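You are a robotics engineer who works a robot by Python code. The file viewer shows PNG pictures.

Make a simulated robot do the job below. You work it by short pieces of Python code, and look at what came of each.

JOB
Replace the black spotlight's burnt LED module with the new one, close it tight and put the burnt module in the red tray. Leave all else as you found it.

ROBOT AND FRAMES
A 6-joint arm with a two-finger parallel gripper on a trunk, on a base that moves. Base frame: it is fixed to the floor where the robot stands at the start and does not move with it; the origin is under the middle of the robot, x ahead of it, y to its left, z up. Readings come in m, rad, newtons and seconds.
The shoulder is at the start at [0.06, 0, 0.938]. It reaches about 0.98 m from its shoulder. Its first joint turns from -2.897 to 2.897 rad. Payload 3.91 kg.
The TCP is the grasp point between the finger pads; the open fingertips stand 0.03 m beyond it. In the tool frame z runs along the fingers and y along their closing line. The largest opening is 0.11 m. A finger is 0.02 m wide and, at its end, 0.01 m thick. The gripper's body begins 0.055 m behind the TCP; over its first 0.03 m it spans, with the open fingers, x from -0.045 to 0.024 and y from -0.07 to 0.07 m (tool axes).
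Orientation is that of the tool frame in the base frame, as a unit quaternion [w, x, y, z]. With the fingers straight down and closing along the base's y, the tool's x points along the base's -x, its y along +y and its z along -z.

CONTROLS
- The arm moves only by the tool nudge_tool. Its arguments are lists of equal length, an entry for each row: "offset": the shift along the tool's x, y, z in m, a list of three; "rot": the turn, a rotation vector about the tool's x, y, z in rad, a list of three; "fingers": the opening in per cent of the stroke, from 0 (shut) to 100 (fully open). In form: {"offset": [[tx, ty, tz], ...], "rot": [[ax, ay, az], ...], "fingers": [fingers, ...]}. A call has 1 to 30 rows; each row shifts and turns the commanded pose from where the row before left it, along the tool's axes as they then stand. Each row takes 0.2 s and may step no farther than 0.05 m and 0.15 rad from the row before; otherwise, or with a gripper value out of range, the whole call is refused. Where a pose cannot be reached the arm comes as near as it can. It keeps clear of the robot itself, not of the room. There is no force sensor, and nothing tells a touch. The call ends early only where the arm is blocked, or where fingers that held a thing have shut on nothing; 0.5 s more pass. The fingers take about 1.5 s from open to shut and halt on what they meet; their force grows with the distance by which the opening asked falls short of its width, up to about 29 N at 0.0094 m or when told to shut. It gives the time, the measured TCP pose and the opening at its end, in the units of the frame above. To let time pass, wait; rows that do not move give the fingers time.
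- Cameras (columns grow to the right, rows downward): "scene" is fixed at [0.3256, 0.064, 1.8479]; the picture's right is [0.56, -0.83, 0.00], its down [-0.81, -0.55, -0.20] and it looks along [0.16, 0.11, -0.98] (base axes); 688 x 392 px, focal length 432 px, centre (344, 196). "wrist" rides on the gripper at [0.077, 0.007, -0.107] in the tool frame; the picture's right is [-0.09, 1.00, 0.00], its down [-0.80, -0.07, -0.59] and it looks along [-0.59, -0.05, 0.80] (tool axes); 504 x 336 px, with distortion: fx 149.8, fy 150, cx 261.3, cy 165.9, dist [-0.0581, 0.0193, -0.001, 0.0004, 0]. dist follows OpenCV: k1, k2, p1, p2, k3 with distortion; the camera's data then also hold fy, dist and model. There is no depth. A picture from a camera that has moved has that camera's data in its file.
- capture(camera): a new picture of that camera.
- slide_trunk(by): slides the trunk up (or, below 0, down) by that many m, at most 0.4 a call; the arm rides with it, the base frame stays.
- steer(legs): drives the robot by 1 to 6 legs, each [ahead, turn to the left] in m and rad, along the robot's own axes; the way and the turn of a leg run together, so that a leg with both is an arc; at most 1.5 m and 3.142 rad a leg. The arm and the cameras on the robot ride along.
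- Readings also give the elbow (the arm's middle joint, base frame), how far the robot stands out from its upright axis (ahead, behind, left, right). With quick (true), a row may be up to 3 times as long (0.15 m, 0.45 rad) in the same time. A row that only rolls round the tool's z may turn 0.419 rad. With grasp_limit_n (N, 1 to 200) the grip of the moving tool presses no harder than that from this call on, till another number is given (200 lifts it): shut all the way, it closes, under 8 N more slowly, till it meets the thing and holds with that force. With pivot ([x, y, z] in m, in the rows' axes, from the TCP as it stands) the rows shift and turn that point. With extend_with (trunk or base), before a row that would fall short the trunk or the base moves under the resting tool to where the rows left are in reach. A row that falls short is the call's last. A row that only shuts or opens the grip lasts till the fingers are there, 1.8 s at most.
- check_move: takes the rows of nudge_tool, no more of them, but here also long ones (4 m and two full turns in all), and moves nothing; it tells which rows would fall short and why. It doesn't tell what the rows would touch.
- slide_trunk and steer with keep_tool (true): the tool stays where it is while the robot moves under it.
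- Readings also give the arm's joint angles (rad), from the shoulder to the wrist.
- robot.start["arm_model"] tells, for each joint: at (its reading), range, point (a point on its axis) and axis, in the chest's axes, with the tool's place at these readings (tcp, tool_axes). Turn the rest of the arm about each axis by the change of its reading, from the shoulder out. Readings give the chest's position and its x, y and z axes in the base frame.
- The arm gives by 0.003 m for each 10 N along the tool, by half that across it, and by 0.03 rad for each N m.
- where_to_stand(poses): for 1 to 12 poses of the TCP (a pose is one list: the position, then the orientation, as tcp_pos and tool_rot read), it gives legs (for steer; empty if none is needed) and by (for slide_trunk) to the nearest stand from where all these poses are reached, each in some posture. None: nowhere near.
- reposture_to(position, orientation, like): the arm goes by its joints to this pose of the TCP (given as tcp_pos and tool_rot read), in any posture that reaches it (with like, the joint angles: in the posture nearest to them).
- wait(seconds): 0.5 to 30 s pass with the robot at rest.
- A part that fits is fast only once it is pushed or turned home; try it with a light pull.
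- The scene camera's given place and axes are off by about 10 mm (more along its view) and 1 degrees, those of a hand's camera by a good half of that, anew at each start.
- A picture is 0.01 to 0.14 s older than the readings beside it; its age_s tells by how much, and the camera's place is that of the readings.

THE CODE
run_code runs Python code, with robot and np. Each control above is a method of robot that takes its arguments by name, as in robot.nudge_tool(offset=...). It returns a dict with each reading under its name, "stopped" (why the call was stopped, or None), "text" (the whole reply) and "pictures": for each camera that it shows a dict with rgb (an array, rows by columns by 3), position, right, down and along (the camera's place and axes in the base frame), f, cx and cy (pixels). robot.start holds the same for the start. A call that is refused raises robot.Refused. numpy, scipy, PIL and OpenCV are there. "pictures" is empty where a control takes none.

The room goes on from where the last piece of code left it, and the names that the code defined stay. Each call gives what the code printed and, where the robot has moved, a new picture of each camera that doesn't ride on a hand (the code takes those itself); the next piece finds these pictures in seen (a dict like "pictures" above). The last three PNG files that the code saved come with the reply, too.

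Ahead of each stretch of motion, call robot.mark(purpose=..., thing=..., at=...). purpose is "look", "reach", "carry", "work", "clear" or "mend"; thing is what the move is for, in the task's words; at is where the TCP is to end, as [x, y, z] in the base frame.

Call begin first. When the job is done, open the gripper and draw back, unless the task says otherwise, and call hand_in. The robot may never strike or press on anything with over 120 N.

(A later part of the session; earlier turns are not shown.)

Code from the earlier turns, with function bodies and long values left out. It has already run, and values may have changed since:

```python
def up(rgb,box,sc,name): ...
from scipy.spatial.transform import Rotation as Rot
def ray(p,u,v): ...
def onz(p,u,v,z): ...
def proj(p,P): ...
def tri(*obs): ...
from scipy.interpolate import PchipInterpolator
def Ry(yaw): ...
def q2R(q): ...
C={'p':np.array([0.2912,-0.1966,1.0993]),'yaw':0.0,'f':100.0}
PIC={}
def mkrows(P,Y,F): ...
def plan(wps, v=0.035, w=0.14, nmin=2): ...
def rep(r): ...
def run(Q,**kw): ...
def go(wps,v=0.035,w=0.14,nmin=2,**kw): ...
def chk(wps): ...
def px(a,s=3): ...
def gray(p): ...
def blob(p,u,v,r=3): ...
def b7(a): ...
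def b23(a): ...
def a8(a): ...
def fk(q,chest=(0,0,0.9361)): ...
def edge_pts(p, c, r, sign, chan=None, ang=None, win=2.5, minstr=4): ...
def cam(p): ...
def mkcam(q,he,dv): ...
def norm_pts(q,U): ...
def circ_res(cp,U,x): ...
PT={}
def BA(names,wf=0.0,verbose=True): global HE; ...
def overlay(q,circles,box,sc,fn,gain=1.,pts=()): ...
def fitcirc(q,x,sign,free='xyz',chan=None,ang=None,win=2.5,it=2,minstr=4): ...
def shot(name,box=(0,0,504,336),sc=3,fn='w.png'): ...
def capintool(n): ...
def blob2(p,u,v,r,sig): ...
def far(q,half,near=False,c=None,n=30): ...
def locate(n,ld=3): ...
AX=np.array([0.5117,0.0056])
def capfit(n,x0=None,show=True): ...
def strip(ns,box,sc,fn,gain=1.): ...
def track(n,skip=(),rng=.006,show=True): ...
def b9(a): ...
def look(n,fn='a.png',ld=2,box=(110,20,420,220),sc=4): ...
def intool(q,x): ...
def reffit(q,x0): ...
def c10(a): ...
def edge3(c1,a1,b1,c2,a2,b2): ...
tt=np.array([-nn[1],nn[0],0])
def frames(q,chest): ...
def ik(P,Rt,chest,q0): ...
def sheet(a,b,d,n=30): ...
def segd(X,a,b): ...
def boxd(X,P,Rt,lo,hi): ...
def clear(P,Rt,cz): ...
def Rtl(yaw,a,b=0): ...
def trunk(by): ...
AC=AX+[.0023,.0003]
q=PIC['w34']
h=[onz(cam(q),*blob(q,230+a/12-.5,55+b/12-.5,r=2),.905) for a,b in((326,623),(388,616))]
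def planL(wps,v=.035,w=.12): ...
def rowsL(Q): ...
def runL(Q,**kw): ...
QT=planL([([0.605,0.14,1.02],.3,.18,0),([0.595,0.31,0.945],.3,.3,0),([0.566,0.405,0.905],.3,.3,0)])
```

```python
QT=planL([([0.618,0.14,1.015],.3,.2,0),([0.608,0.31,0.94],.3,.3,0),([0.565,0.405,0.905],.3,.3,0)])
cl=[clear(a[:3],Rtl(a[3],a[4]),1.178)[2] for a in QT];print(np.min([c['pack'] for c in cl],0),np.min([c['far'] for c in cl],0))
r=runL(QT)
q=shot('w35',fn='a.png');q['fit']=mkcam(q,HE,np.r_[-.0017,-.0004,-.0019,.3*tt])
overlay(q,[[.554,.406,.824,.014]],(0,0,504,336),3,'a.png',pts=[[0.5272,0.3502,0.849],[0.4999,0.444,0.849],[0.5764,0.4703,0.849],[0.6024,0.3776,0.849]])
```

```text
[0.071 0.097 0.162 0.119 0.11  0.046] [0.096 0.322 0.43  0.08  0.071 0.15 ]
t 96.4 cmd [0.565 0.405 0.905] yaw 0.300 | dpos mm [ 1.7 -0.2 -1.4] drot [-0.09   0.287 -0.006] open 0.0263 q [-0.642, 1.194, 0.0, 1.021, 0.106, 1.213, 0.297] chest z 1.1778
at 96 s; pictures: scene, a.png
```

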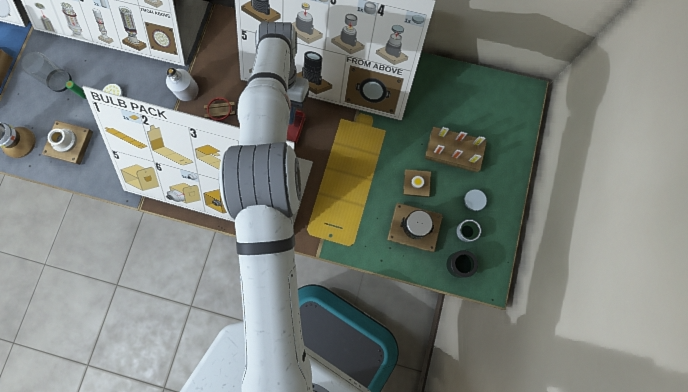

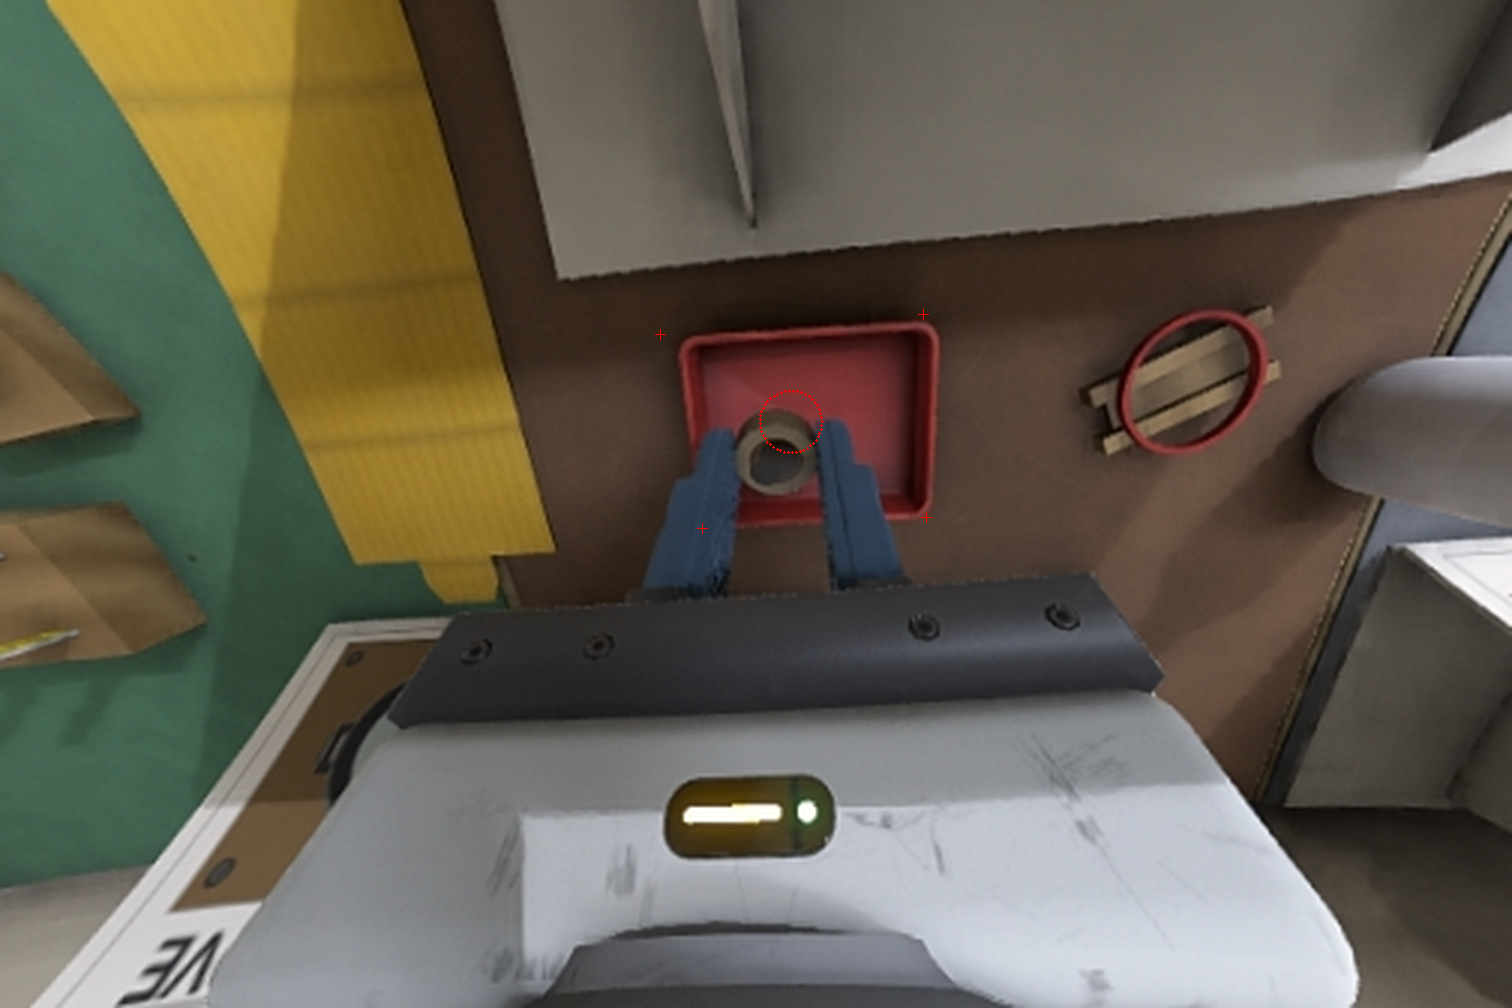

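```python
SC1=seen['scene']
print([tri((cam(q),*px(a)),(cam(PIC['w34']),*px(b))) for a,b in(((686,340),(1168,406)),((932,324),(1279,401)),((930,513),(1236,477)))])
print(clear(np.array([0.564,0.411,0.865]),Rtl(.3,.3),1.178))
r=runL(planL([([0.564,0.411,0.865],.3,.3,0)],v=.011))
q=shot('w36',(170,80,350,210),6,'a.png')
robot.mark(purpose='clear',thing="burnt LED module",at=[0.566,0.408,0.91])
r=runL(np.array([[0.564,0.411,0.865,.3,.3,37]]))
q=shot('w37',(170,80,350,210),6,'b.png')
```

```text
[(array([0.528 , 0.3581, 0.8401]), [3.322554110203638e-05, 3.322554110204749e-05]), (array([0.5021, 0.4498, 0.8433]), [0.00023617400878328735, 0.000236174008783425]), (array([0.5758, 0.472 , 0.8475]), [0.001125561772624728, 0.0011255617726247521])]
(array([-0.65,  1.27,  0.  ,  0.97,  0.11,  1.19,  0.3 ]), np.float64(0.0), {'pack': array([0.045, 0.062, 0.132, 0.132, 0.158, 0.068]), 'far': array([0.08 , 0.302, 0.409, 0.063, 0.055, 0.134])})
t 97.7 cmd [0.564 0.411 0.865] yaw 0.300 | dpos mm [ 1.7 -0.9 -2. ] drot [-0.09   0.285 -0.006] open 0.0263 q [-0.649, 1.274, 0.0, 0.965, 0.11, 1.187, 0.3] chest z 1.1778  
t 98.5 cmd [0.564 0.411 0.865] yaw 0.300 | dpos mm [ 1.9 -0.5 -2.2] drot [-0.09   0.287 -0.006] open 0.0406 q [-0.649, 1.276, 0.0, 0.962, 0.11, 1.189, 0.3] chest z 1.1778
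at 99 s; pictures: scene, a.png, b.png
```

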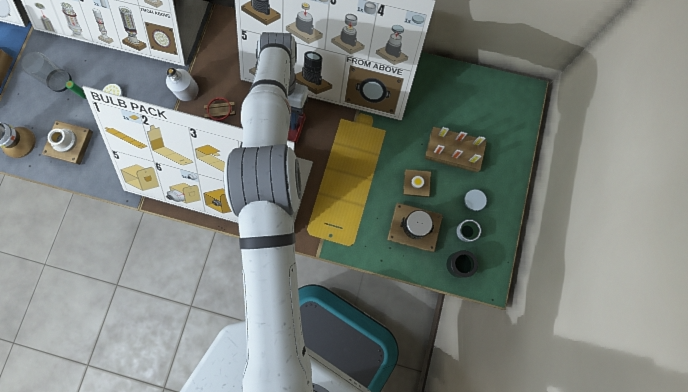

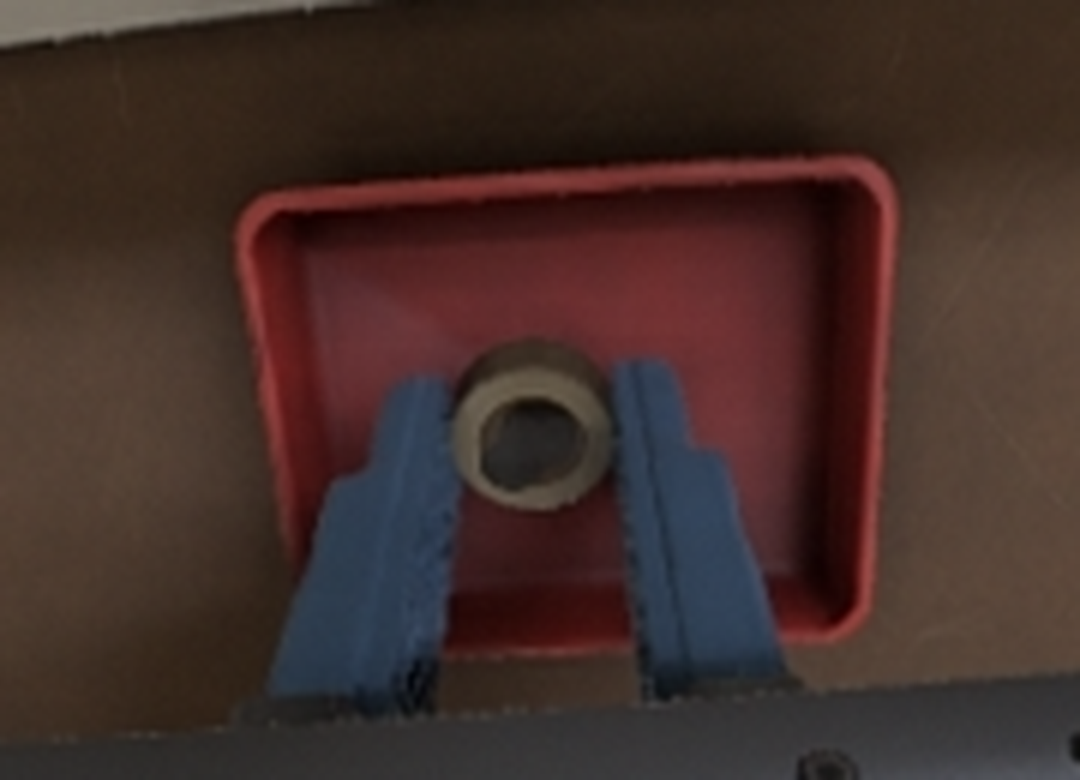

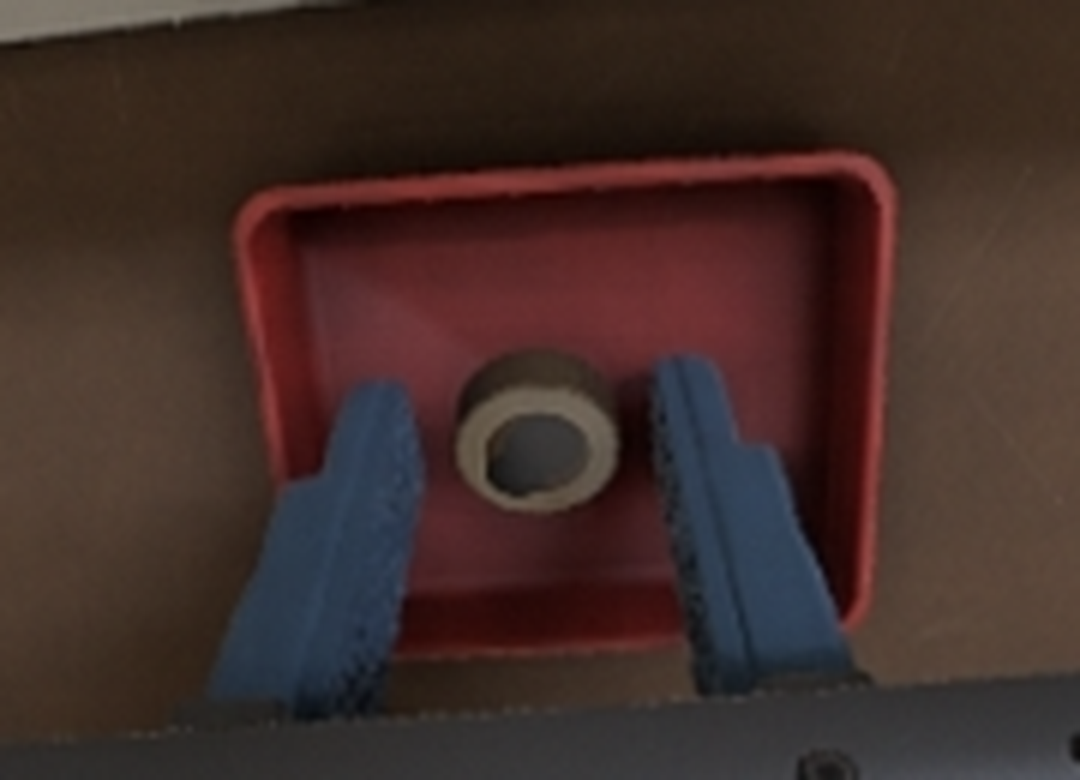

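```python
cs=[onz(cam(PIC['w1']),*a8(a),.835) for a in((657,285),(950,40),(1047,382),(783,570))]
ang=[(np.arctan2(*(cs[(i+1)%4]-cs[i])[1::-1]))%(np.pi/2) for i in range(4)];print(np.mean(cs,0),ang);YB=float(np.mean(ang))
NEW=np.array([0.6049,0.0563])
QT=planL([([0.572,0.408,0.91],.3,.3,38),([0.612,0.31,0.94],.3,.3,40),([0.628,0.16,0.945],.38,.16,40),([*(NEW+[.0017,.0004]),0.895],YB,0,40)])
cl=[clear(a[:3],Rtl(a[3],a[4]),1.178) for a in QT];print(np.min([c[2]['pack'] for c in cl],0),np.min([c[2]['far'] for c in cl],0),cl[-1][0])
t=robot.check_move(**rowsL(QT))['text'];print(t)
assert 'every row' in t and min(np.min([c[2]['pack'] for c in cl]),np.min([c[2]['far'] for c in cl]))>.035
robot.mark(purpose='reach',thing="new LED module",at=[*NEW,0.867])
r=runL(QT)
q=look('w38','a.png',box=(0,0,504,336),sc=3,ld=3)
def ledfit(q,x0,free='xy'):
    x,k,sd,_=fitcirc(q,np.r_[x0,.0085],1,chan=[-.5,-.5,1],free=free,win=3.5,it=3);print('led',x,k,sd,intool(q,x));return x
ledfit(q,np.r_[NEW,.8463],'xyr')
```

```text
[0.6048 0.0563 0.835 ] [np.float64(0.48780917809803986), np.float64(0.4838242608917489), np.float64(0.49121381745488746), np.float64(0.48595647124789476)]
[0.057 0.077 0.143 0.125 0.122 0.056] [0.087 0.31  0.417 0.07  0.062 0.141] [-0.1   0.88  0.    1.74 -0.    0.52 -0.38]
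every row is in reach
t 101.8 cmd [0.6066 0.0567 0.895 ] yaw 0.487 | dpos mm [ 0.7 -1.2 -3.2] drot [-0.     0.002 -0.006] open 0.0437 q [-0.101, 0.888, 0.0, 1.737, 0.002, 0.518, -0.382] chest z 1.1778  
w38 ['A', 'E', 'sFL', 'sFR']
w38 tool offset mm [-1.63 -1.13 -1.45] [ 0.0035 -0.0001 -0.0031] sd [0.28 0.34 0.42] rms px 0.07
tool [0.605  0.0556 0.8935]
led [0.6047 0.056  0.8463 0.0085] 48 0.08 [ 0.13  0.4  47.25]
at 102 s; pictures: scene, a.png
```

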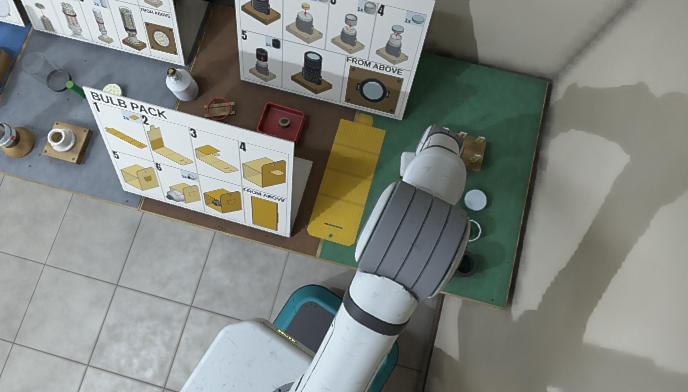

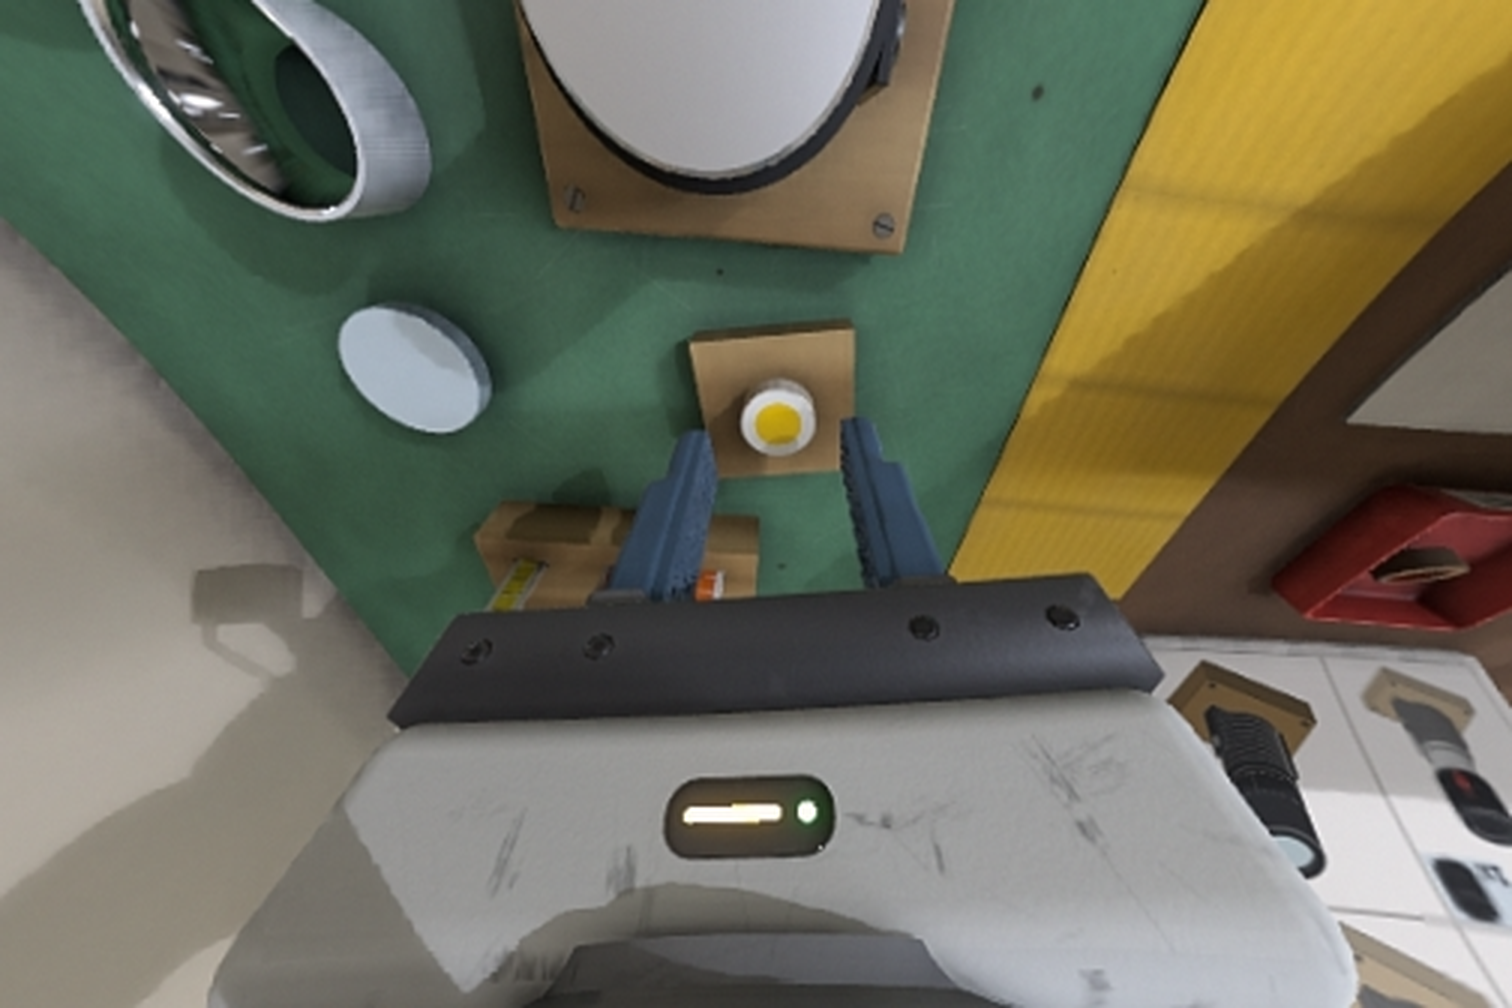

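```python
NC=np.array([0.6063,0.0570])
Q=plan([([*NC,0.8687],YB,36)],v=0.010)
r=run(np.vstack([Q,[*NC,0.8687,YB,0]]))
q=look('w39','a.png',box=(200,80,320,190),sc=8);ledfit(q,np.r_[NEW,.8463],'xyr')
robot.mark(purpose='carry',thing="new LED module to the spotlight's socket",at=[*AX,0.945])
r=go([([*NC,0.890],YB,0)],v=0.004)
q=look('w40','b.png',box=(200,80,320,190),sc=8);ledfit(q,np.r_[NEW,q['tp'][2]-.021],'xyr')
```

```text
t 103.7 cmd [0.6063 0.057  0.8687] yaw 0.487 | dpos mm [ 1.3 -0.3 -1.3] drot [-0.001  0.004 -0.006] open 0.0265 q [-0.103, 0.942, 0.0, 1.719, 0.0, 0.483, -0.377] chest z 1.1778  
w39 ['A', 'E', 'sFL', 'sFR']
w39 tool offset mm [-1.55 -0.94 -1.72] [ 0.0024  0.0038 -0.0046] sd [0.16 0.2  0.38] rms px 0.08
tool [0.6047 0.0561 0.867 ]
led [0.6048 0.0561 0.8463 0.0087] 48 0.08 [-0.09 -0.02 20.68]
t 105.4 cmd [0.6063 0.057  0.89  ] yaw 0.487 | dpos mm [ 0.9  0.4 -1.5] drot [-0.001  0.004 -0.006] open 0.0265 q [-0.103, 0.897, 0.0, 1.733, 0.0, 0.515, -0.377] chest z 1.1778  
w40 ['A', 'E', 'sFL', 'sFR']
w40 tool offset mm [-1.75 -0.59 -1.21] [ 0.0027  0.0008 -0.0043] sd [0.25 0.3  0.39] rms px 0.06
tool [0.6046 0.0564 0.8888]
led [0.6048 0.0565 0.8678 0.0087] 48 0.09 [-0.27 -0.06 21.  ]
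at 105 s; pictures: scene, a.png, b.png
```

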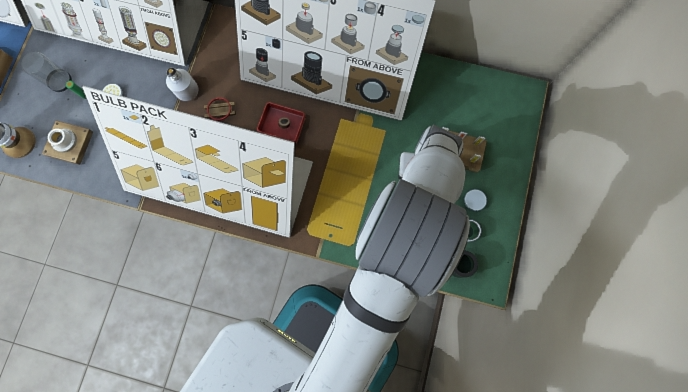

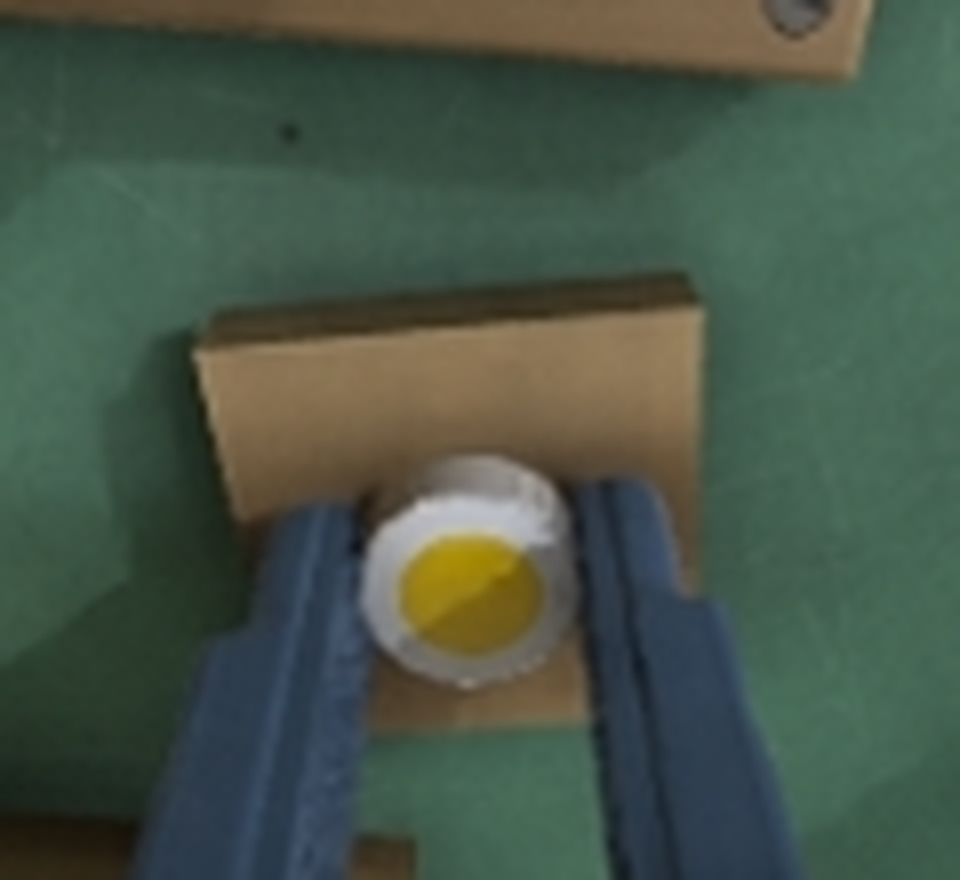

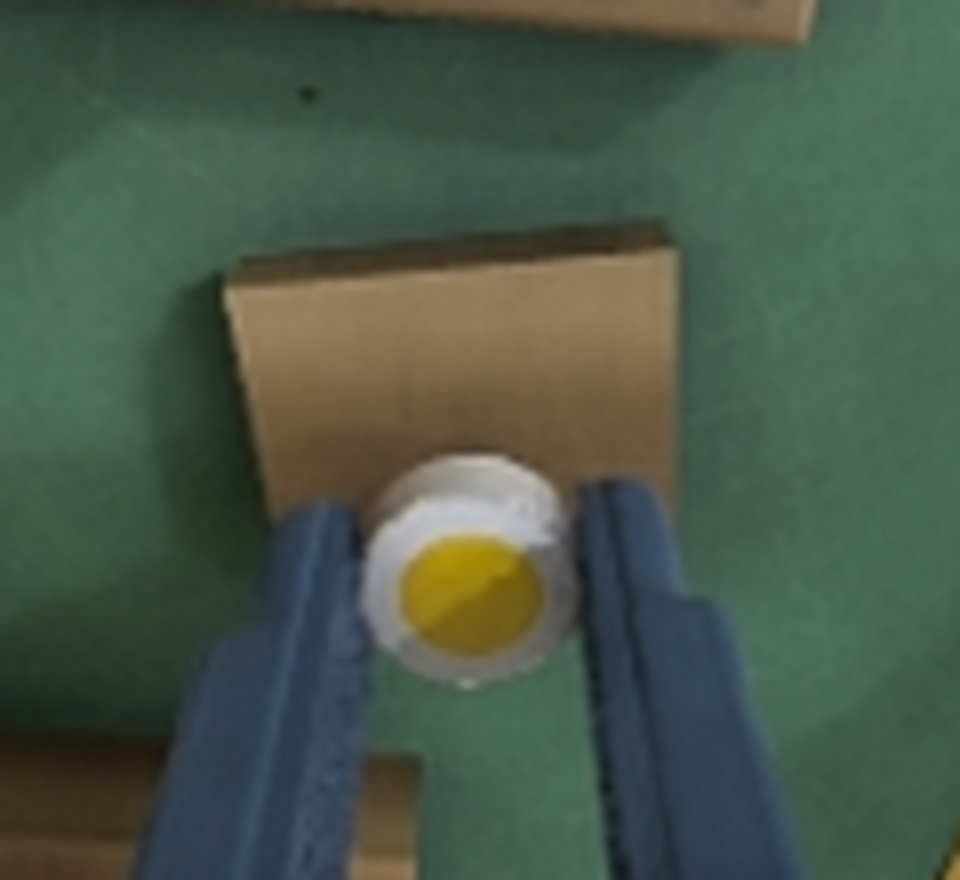

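```python
r=go([([0.600,0.054,0.95],YB,0)],v=0.02)
q=look('w41','a.png',box=(190,0,330,170),sc=7)
up(q['rgb'],(235,100,285,150),18,'b.png')
```

```text
t 106.8 cmd [0.6   0.054 0.95 ] yaw 0.487 | dpos mm [-0.3 -0.5 -0.8] drot [-0.001  0.004 -0.006] open 0.0265 q [-0.099, 0.768, 0.0, 1.78, 0.0, 0.597, -0.382] chest z 1.1778  
w41 ['A', 'E', 'sFL', 'sFR']
w41 tool offset mm [-2.04 -0.83 -1.03] [-0.0003  0.0027 -0.0032] sd [0.55 0.58 0.49] rms px 0.03
tool [0.598  0.0532 0.949 ]
at 107 s; pictures: scene, a.png, b.png
```

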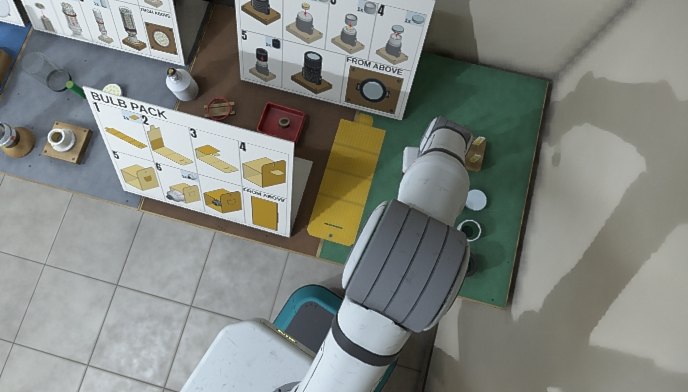

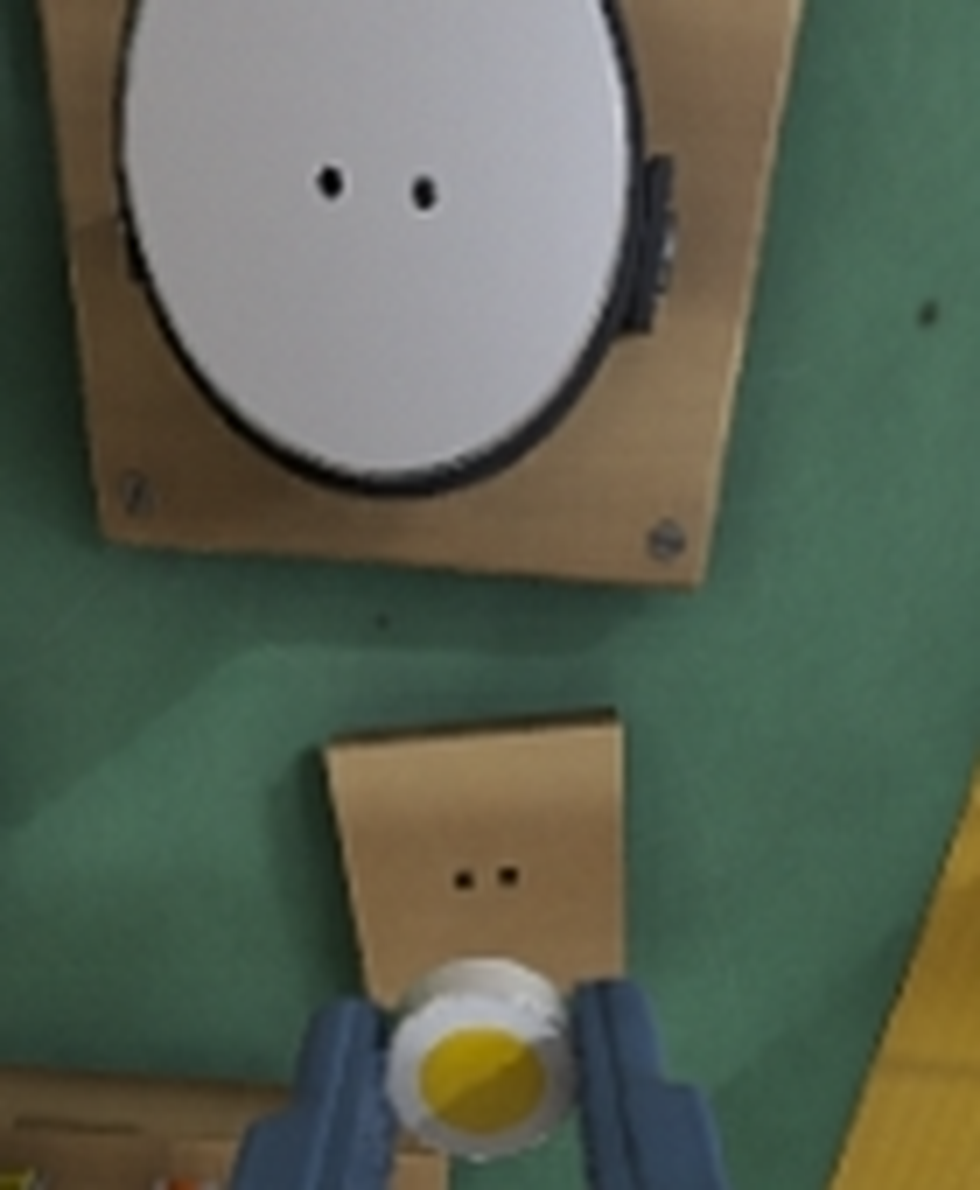

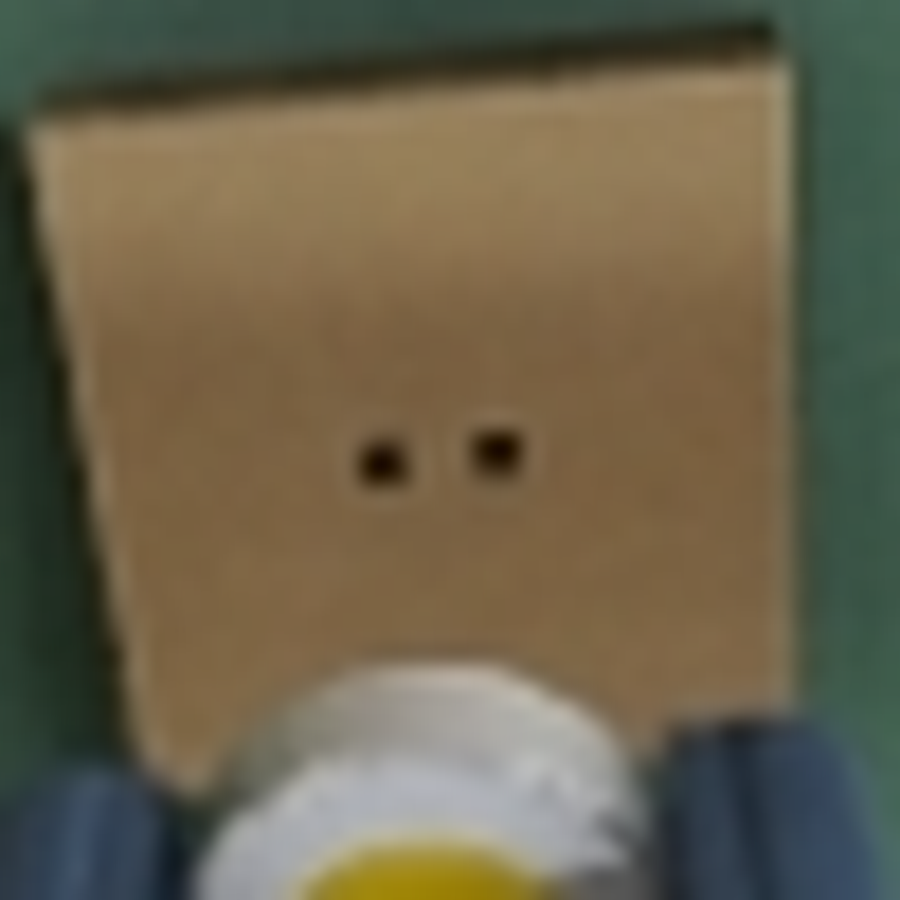

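```python
def pair(q,uv,z):
    h=[onz(cam(q),*blob(q,*u,r=3),z) for u in uv];print(np.mean(h,0),'%.4f'%np.linalg.norm(h[1]-h[0]),'%.3f'%(np.arctan2(*(h[1]-h[0])[1::-1])-np.pi/2))
pair(q,[(190+a/7-.5,b/7-.5) for a,b in((330,182),(424,193))],.905)
pair(q,[(190+a/7-.5,b/7-.5) for a,b in((463,880),(509,876))],.835)
YS=0.315
AC=AX+[.0018,.0006]
r=go([([0.56,0.032,0.96],0.4,0),([*AC,0.956],YS,0),([*AC,0.950],YS,0)],v=0.016)
q=look('w42','a.png',box=(200,80,320,190),sc=8);xl=ledfit(q,q['tp']-[0,0,.0208],'xy')
def deckfit(q,r=.0268,free='xy'):
    x,k,sd,_=fitcirc(q,np.r_[AX,.9045,r],-1,ang=far(q,1.45,True,n=40),free=free);print('deck',x,k,sd);return x
for n in('w31','w32','w33','w42'): deckfit(PIC[n]); print(PIC[n]['tp'])
strip(['w31','w33','w42'],(220,95,298,175),7,'b.png',1.2)
```

```text
[0.5117 0.006  0.905 ] 0.0099 0.315
[0.6049 0.0562 0.835 ] 0.0097 0.485
t 108.9 cmd [0.5135 0.0062 0.95  ] yaw 0.315 | dpos mm [ 0.1  1.1 -2.2] drot [-0.001  0.004 -0.006] open 0.0265 q [-0.016, 0.639, 0.0, 2.086, -0.002, 0.421, -0.29] chest z 1.1778  
w42 ['A', 'B', 'C', 'D', 'F', 'G', 'sNL', 'sFL', 'H']
w42 tool offset mm [-1.73  0.09 -1.17] [-0.0009  0.0068 -0.0058] sd [0.37 0.25 0.28] rms px 0.06
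tool [0.5118 0.0063 0.9488]
led [0.5117 0.0063 0.928  0.0085] 48 0.08 [-0.11 -0.01 20.8 ]
deck [0.5107 0.0053 0.9045 0.0268] 40 0.17
[0.5119 0.0055 0.9371]
deck [0.5103 0.0052 0.9045 0.0268] 40 0.2
[0.5114 0.0054 0.9393]
deck [0.5106 0.0054 0.9045 0.0268] 40 0.21
[0.5121 0.0058 0.9587]
deck [0.5107 0.0053 0.9045 0.0268] 40 0.17
[0.5118 0.0063 0.9488]
at 109 s; pictures: scene, a.png, b.png
```

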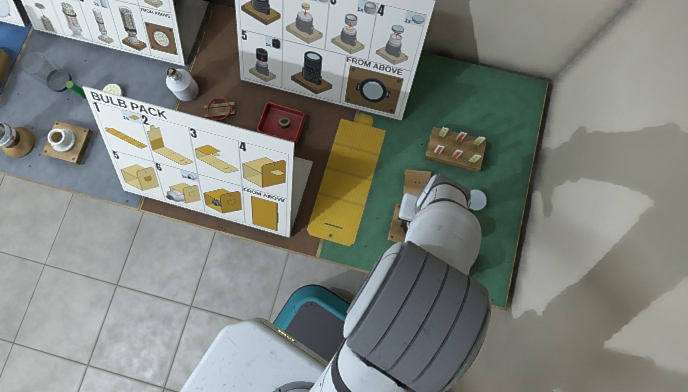

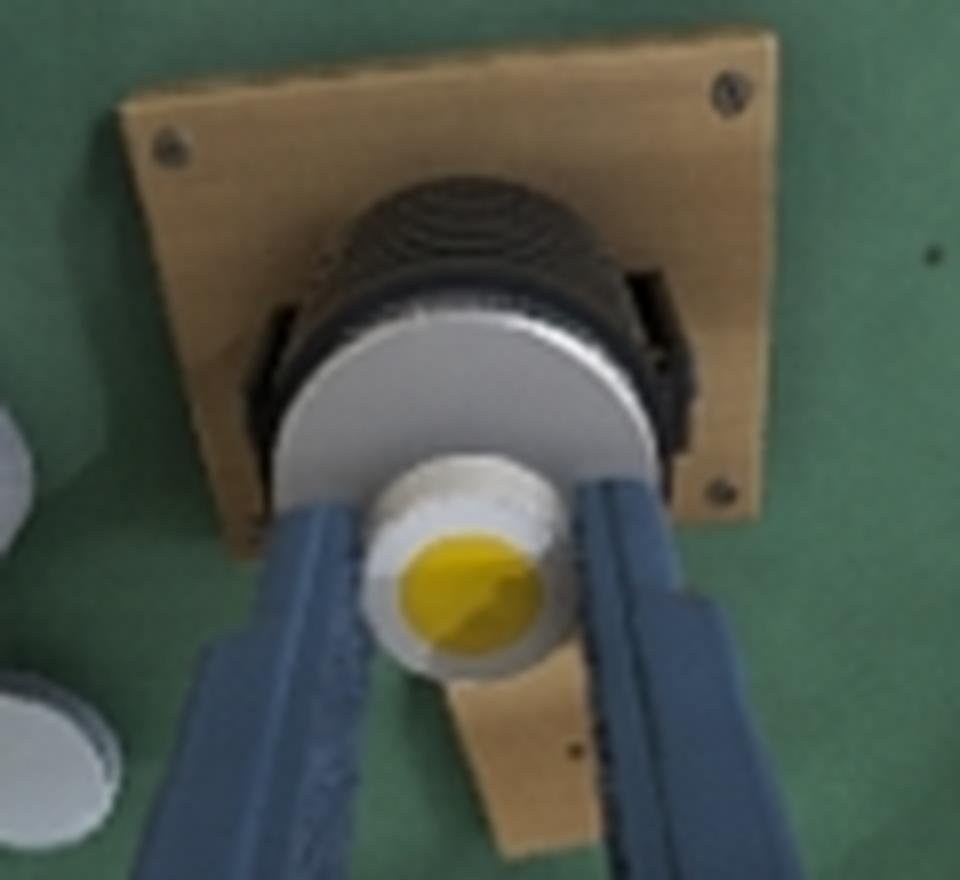

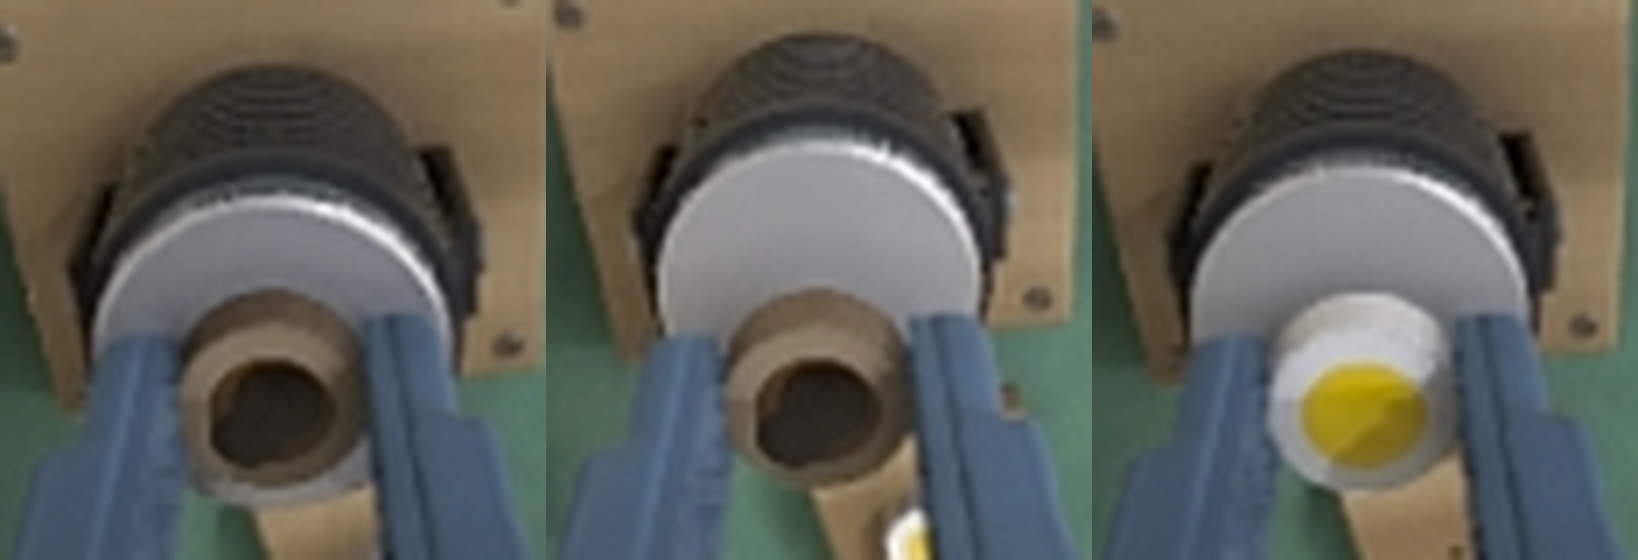

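```python
AC=AC+[-.0001,-.0007]
robot.mark(purpose='work',thing="new LED module (press into the socket)",at=[*AX,0.937])
r=go([([*AC,0.946],YS,0)],v=0.002)
q=look('w43','a.png',box=(200,80,320,190),sc=8);xl=ledfit(q,q['tp']-[0,0,.0208],'xy');deckfit(q)
```

```text
t 109.9 cmd [0.5134 0.0055 0.946 ] yaw 0.315 | dpos mm [-0.5  0.5 -0.8] drot [-0.001  0.004 -0.006] open 0.0265 q [-0.014, 0.648, 0.0, 2.086, -0.002, 0.412, -0.291] chest z 1.1778  
w43 ['A', 'B', 'C', 'D', 'F', 'G', 'sNL', 'sFL', 'sNR', 'H']
w43 tool offset mm [-1.26  0.52 -0.55] [-0.0011  0.0069 -0.0058] sd [0.33 0.21 0.25] rms px 0.05
tool [0.5121 0.006  0.9455]
led [0.5121 0.006  0.9247 0.0085] 48 0.09 [-0.11 -0.02 20.8 ]
deck [0.5107 0.0053 0.9045 0.0268] 40 0.17
at 110 s; pictures: scene, a.png
```

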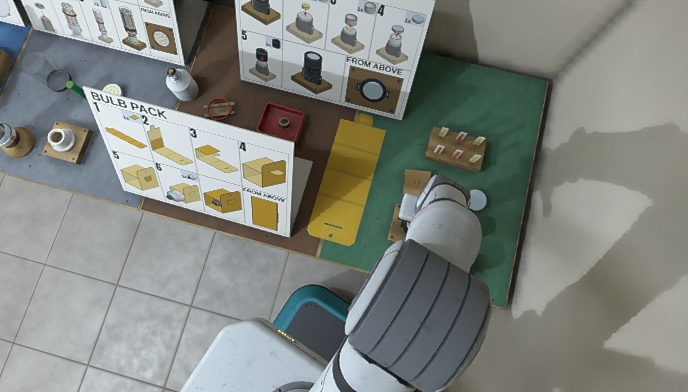

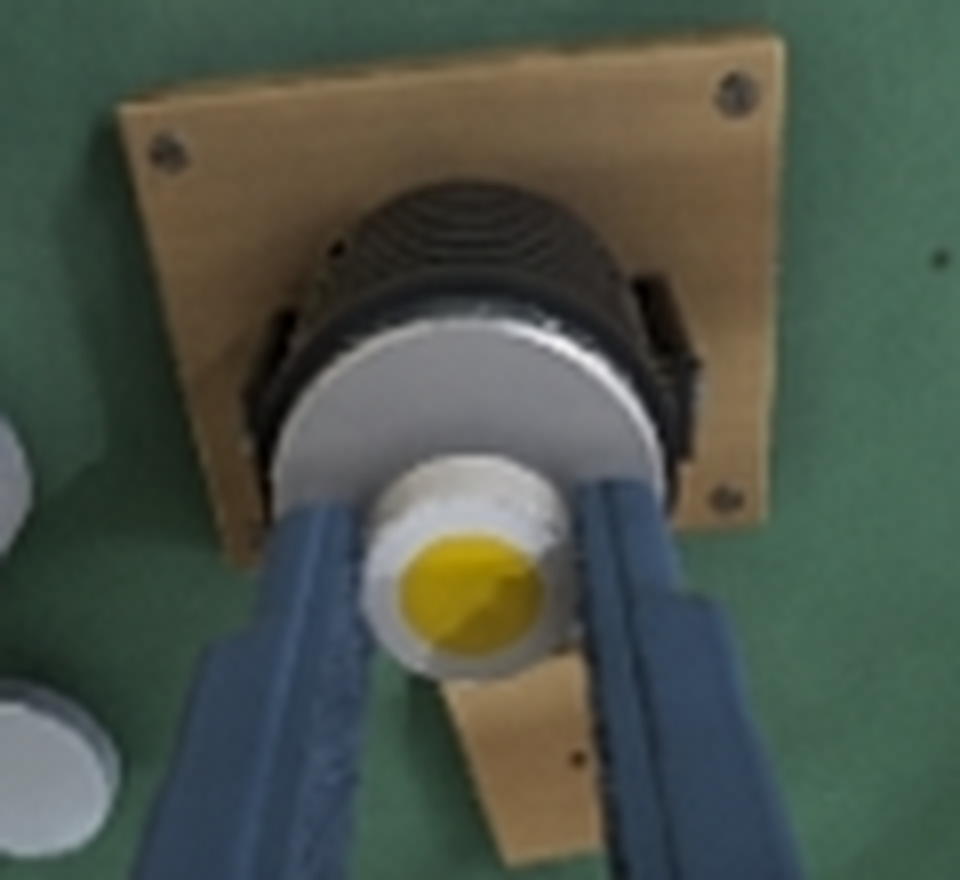

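```python
AC=AC+[-.0004,-.0004]
r=run(np.array([[*AC,z,YS,0] for z in(.9455,.944,.9425,.941,.9395,.9385)]))
q=look('w44','a.png',box=(200,80,320,190),sc=8,ld=5);xl=ledfit(q,q['tp']-[0,0,.0208],'xy');deckfit(q)
```

```text
t 111.5 cmd [0.513  0.0051 0.9385] yaw 0.315 | dpos mm [-0.5  0.8 -1.2] drot [-0.001  0.004 -0.006] open 0.0265 q [-0.012, 0.66, 0.0, 2.082, 0.0, 0.403, -0.297] chest z 1.1771  
w44 ['A', 'B', 'C', 'D', 'F', 'G', 'sNL', 'sFL', 'sNR', 'H']
w44 tool offset mm [-1.34  0.09  1.6 ] [-0.      0.0052 -0.0041] sd [0.31 0.21 0.25] rms px 0.06
tool [0.5117 0.0052 0.9401]
led [0.5117 0.0052 0.9193 0.0085] 48 0.09 [-0.15 -0.04 20.8 ]
deck [0.5107 0.0052 0.9045 0.0268] 40 0.16
at 111 s; pictures: scene, a.png
```

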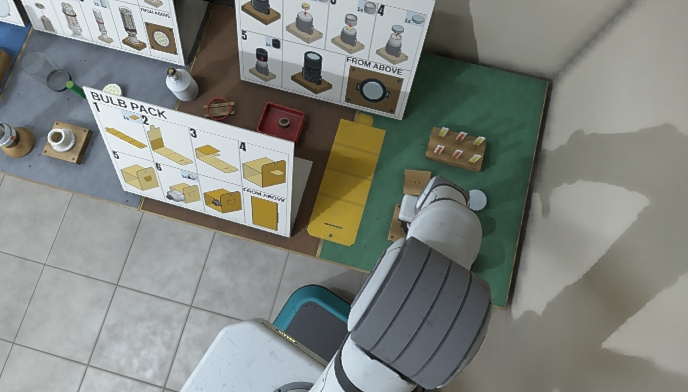

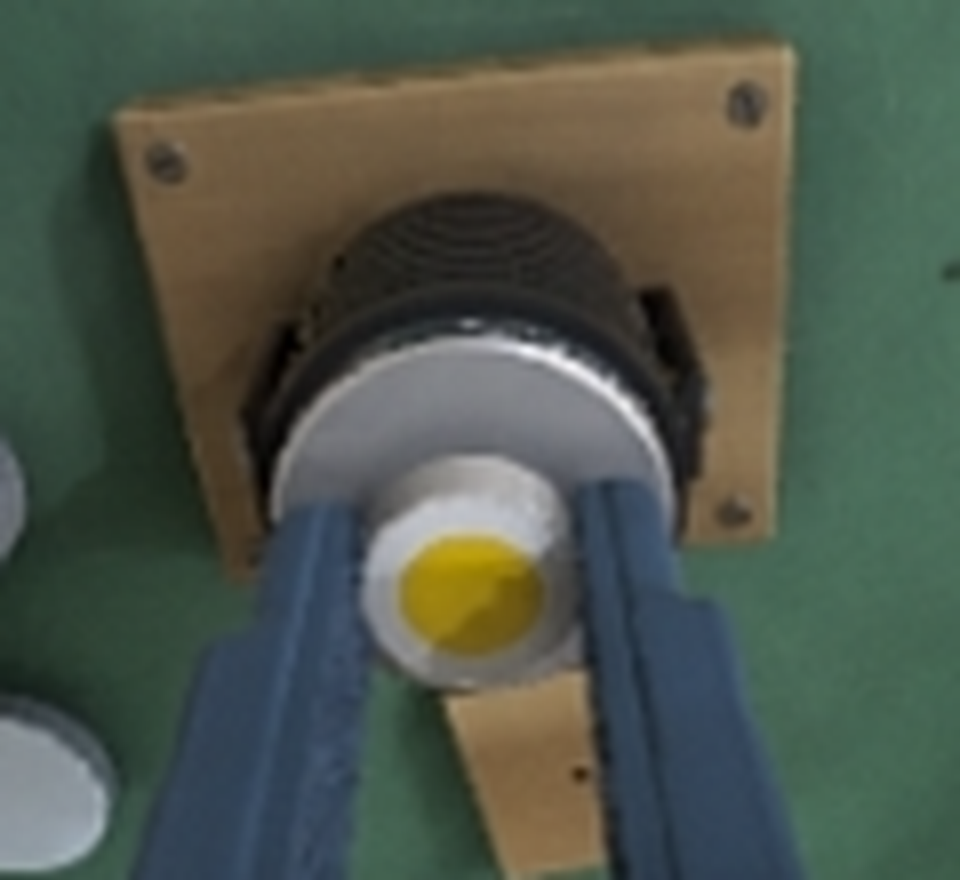

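```python
r=run(np.array([[*AC,z,YS,0] for z in(.937,.9355,.934,.933)]))
q=look('w45','a.png',box=(200,80,320,190),sc=8,ld=8);xl=ledfit(q,q['tp']-[0,0,.0208],'xy');deckfit(q)
strip(['w31','w44','w45'],(220,95,298,175),7,'b.png',1.2)
```

```text
t 112.4 cmd [0.513  0.0051 0.933 ] yaw 0.315 | dpos mm [-0.1  0.7  2.5] drot [-0.     0.002 -0.006] open 0.0265 q [-0.014, 0.67, 0.0, 2.08, -0.002, 0.393, -0.295] chest z 1.1771  
w45 ['A', 'B', 'C', 'D', 'F', 'G', 'sNL', 'sFL', 'sNR', 'H']
w45 tool offset mm [-1.51  0.26  3.15] [-0.0009  0.004  -0.0042] sd [0.3  0.19 0.24] rms px 0.05
tool [0.5115 0.0054 0.9362]
led [0.5115 0.0054 0.9154 0.0085] 48 0.1 [-0.15 -0.02 20.8 ]
deck [0.5106 0.0054 0.9045 0.0268] 39 0.21
at 112 s; pictures: scene, a.png, b.png
```

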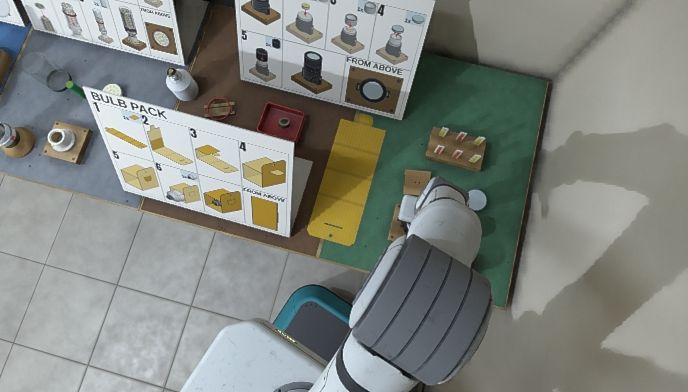

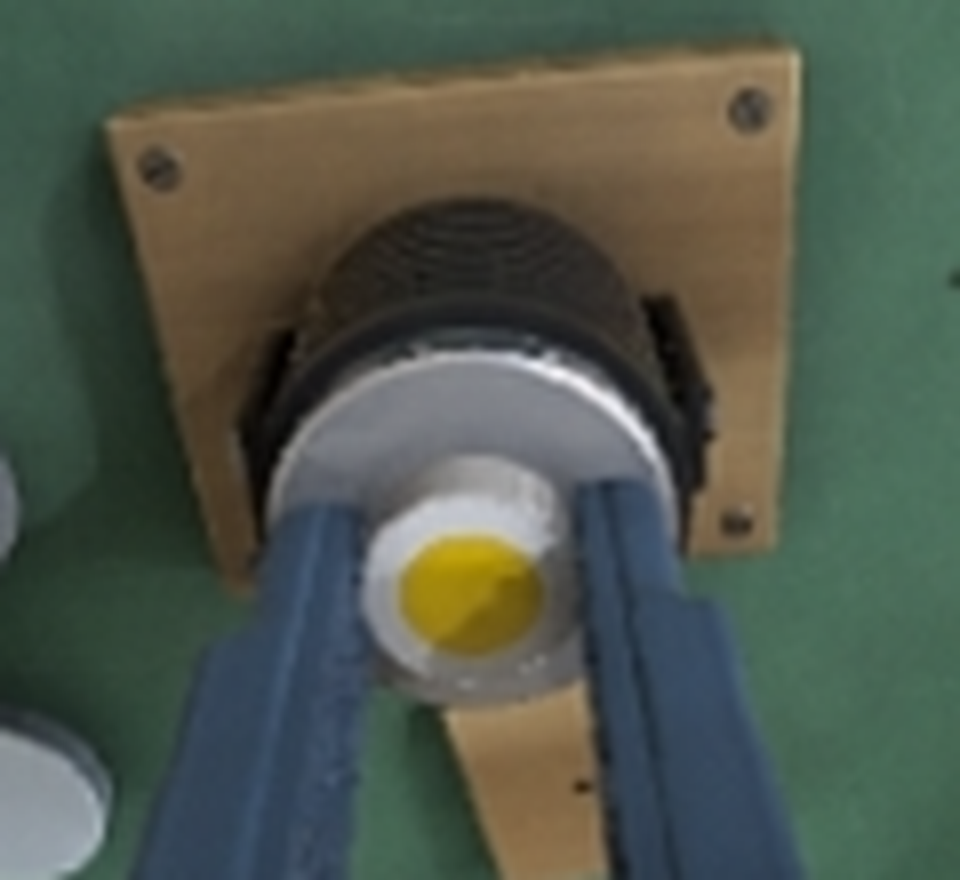

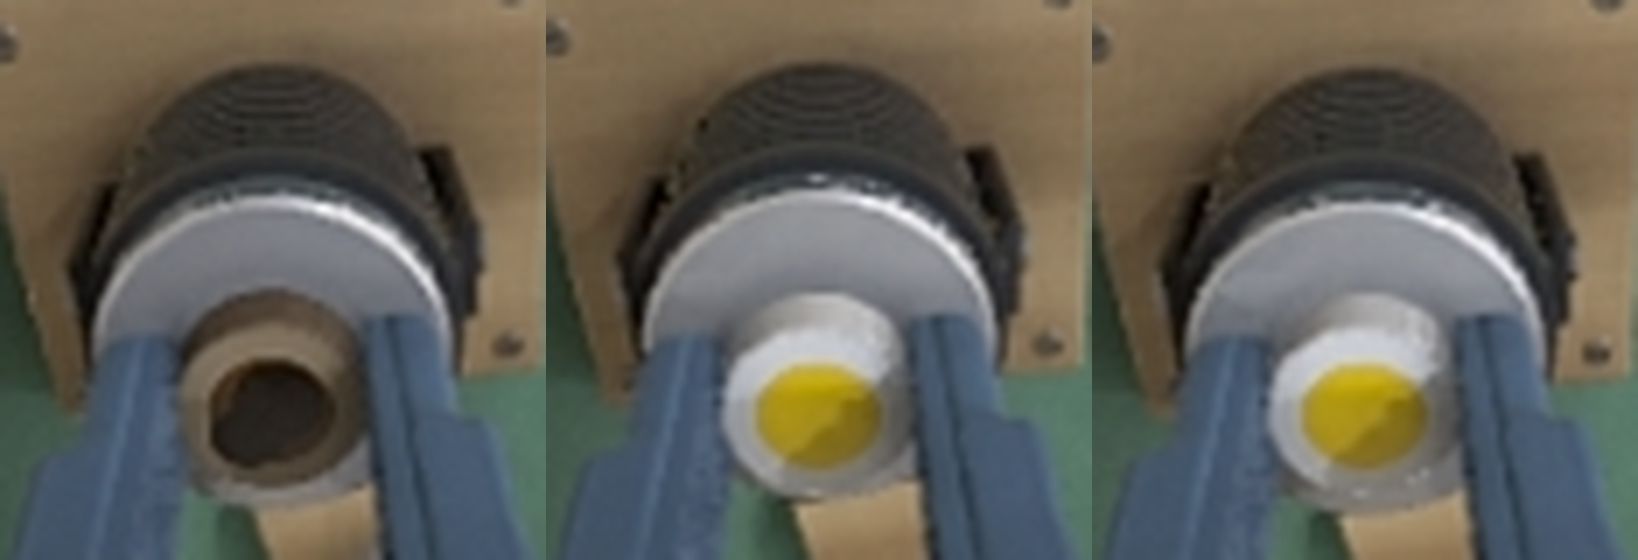

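```python
r=run(np.array([[*AC,z,YS,0] for z in(.932,.931)]))
q=look('w46','a.png',box=(200,80,320,190),sc=8,ld=8);xl=ledfit(q,q['tp']-[0,0,.0208],'xy');deckfit(q)
r=run(np.array([[*AC,z,YS,0] for z in(.934,.937,.9388)]))
q=look('w47','a.png',box=(200,80,320,190),sc=8,ld=8);xl=ledfit(q,q['tp']-[0,0,.0208],'xy');deckfit(q)
strip(['w31','w46','w47'],(220,95,298,175),7,'a.png',1.2)
```

```text
t 112.9 cmd [0.513  0.0051 0.931 ] yaw 0.315 | dpos mm [-0.1  0.7  4.5] drot [-0.     0.002 -0.006] open 0.0265 q [-0.014, 0.67, 0.0, 2.08, -0.002, 0.393, -0.293] chest z 1.1771  
w46 ['A', 'B', 'C', 'D', 'F', 'G', 'sNL', 'sFL', 'sNR', 'H']
w46 tool offset mm [-1.51  0.25  5.14] [-0.001   0.0034 -0.0043] sd [0.29 0.2  0.24] rms px 0.05
tool [0.5115 0.0053 0.9361]
led [0.5115 0.0053 0.9153 0.0085] 48 0.09 [-0.12 -0.05 20.8 ]
deck [0.5106 0.0054 0.9045 0.0268] 39 0.21
t 113.7 cmd [0.513  0.0051 0.9388] yaw 0.315 | dpos mm [-0.1  0.7 -3.3] drot [-0.001  0.004 -0.006] open 0.0265 q [-0.014, 0.667, 0.0, 2.084, -0.003, 0.394, -0.293] chest z 1.1784  
w47 ['A', 'B', 'C', 'D', 'F', 'G', 'sNL', 'sNR', 'H']
w47 tool offset mm [-1.37  0.31 -2.76] [-0.0014  0.0056 -0.0042] sd [0.31 0.22 0.27] rms px 0.05
tool [0.5116 0.0054 0.936 ]
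led [0.5117 0.0054 0.9152 0.0085] 48 0.08 [-0.16 -0.01 20.8 ]
deck [0.5107 0.0054 0.9045 0.0268] 39 0.2
at 114 s; pictures: scene, a.png
```

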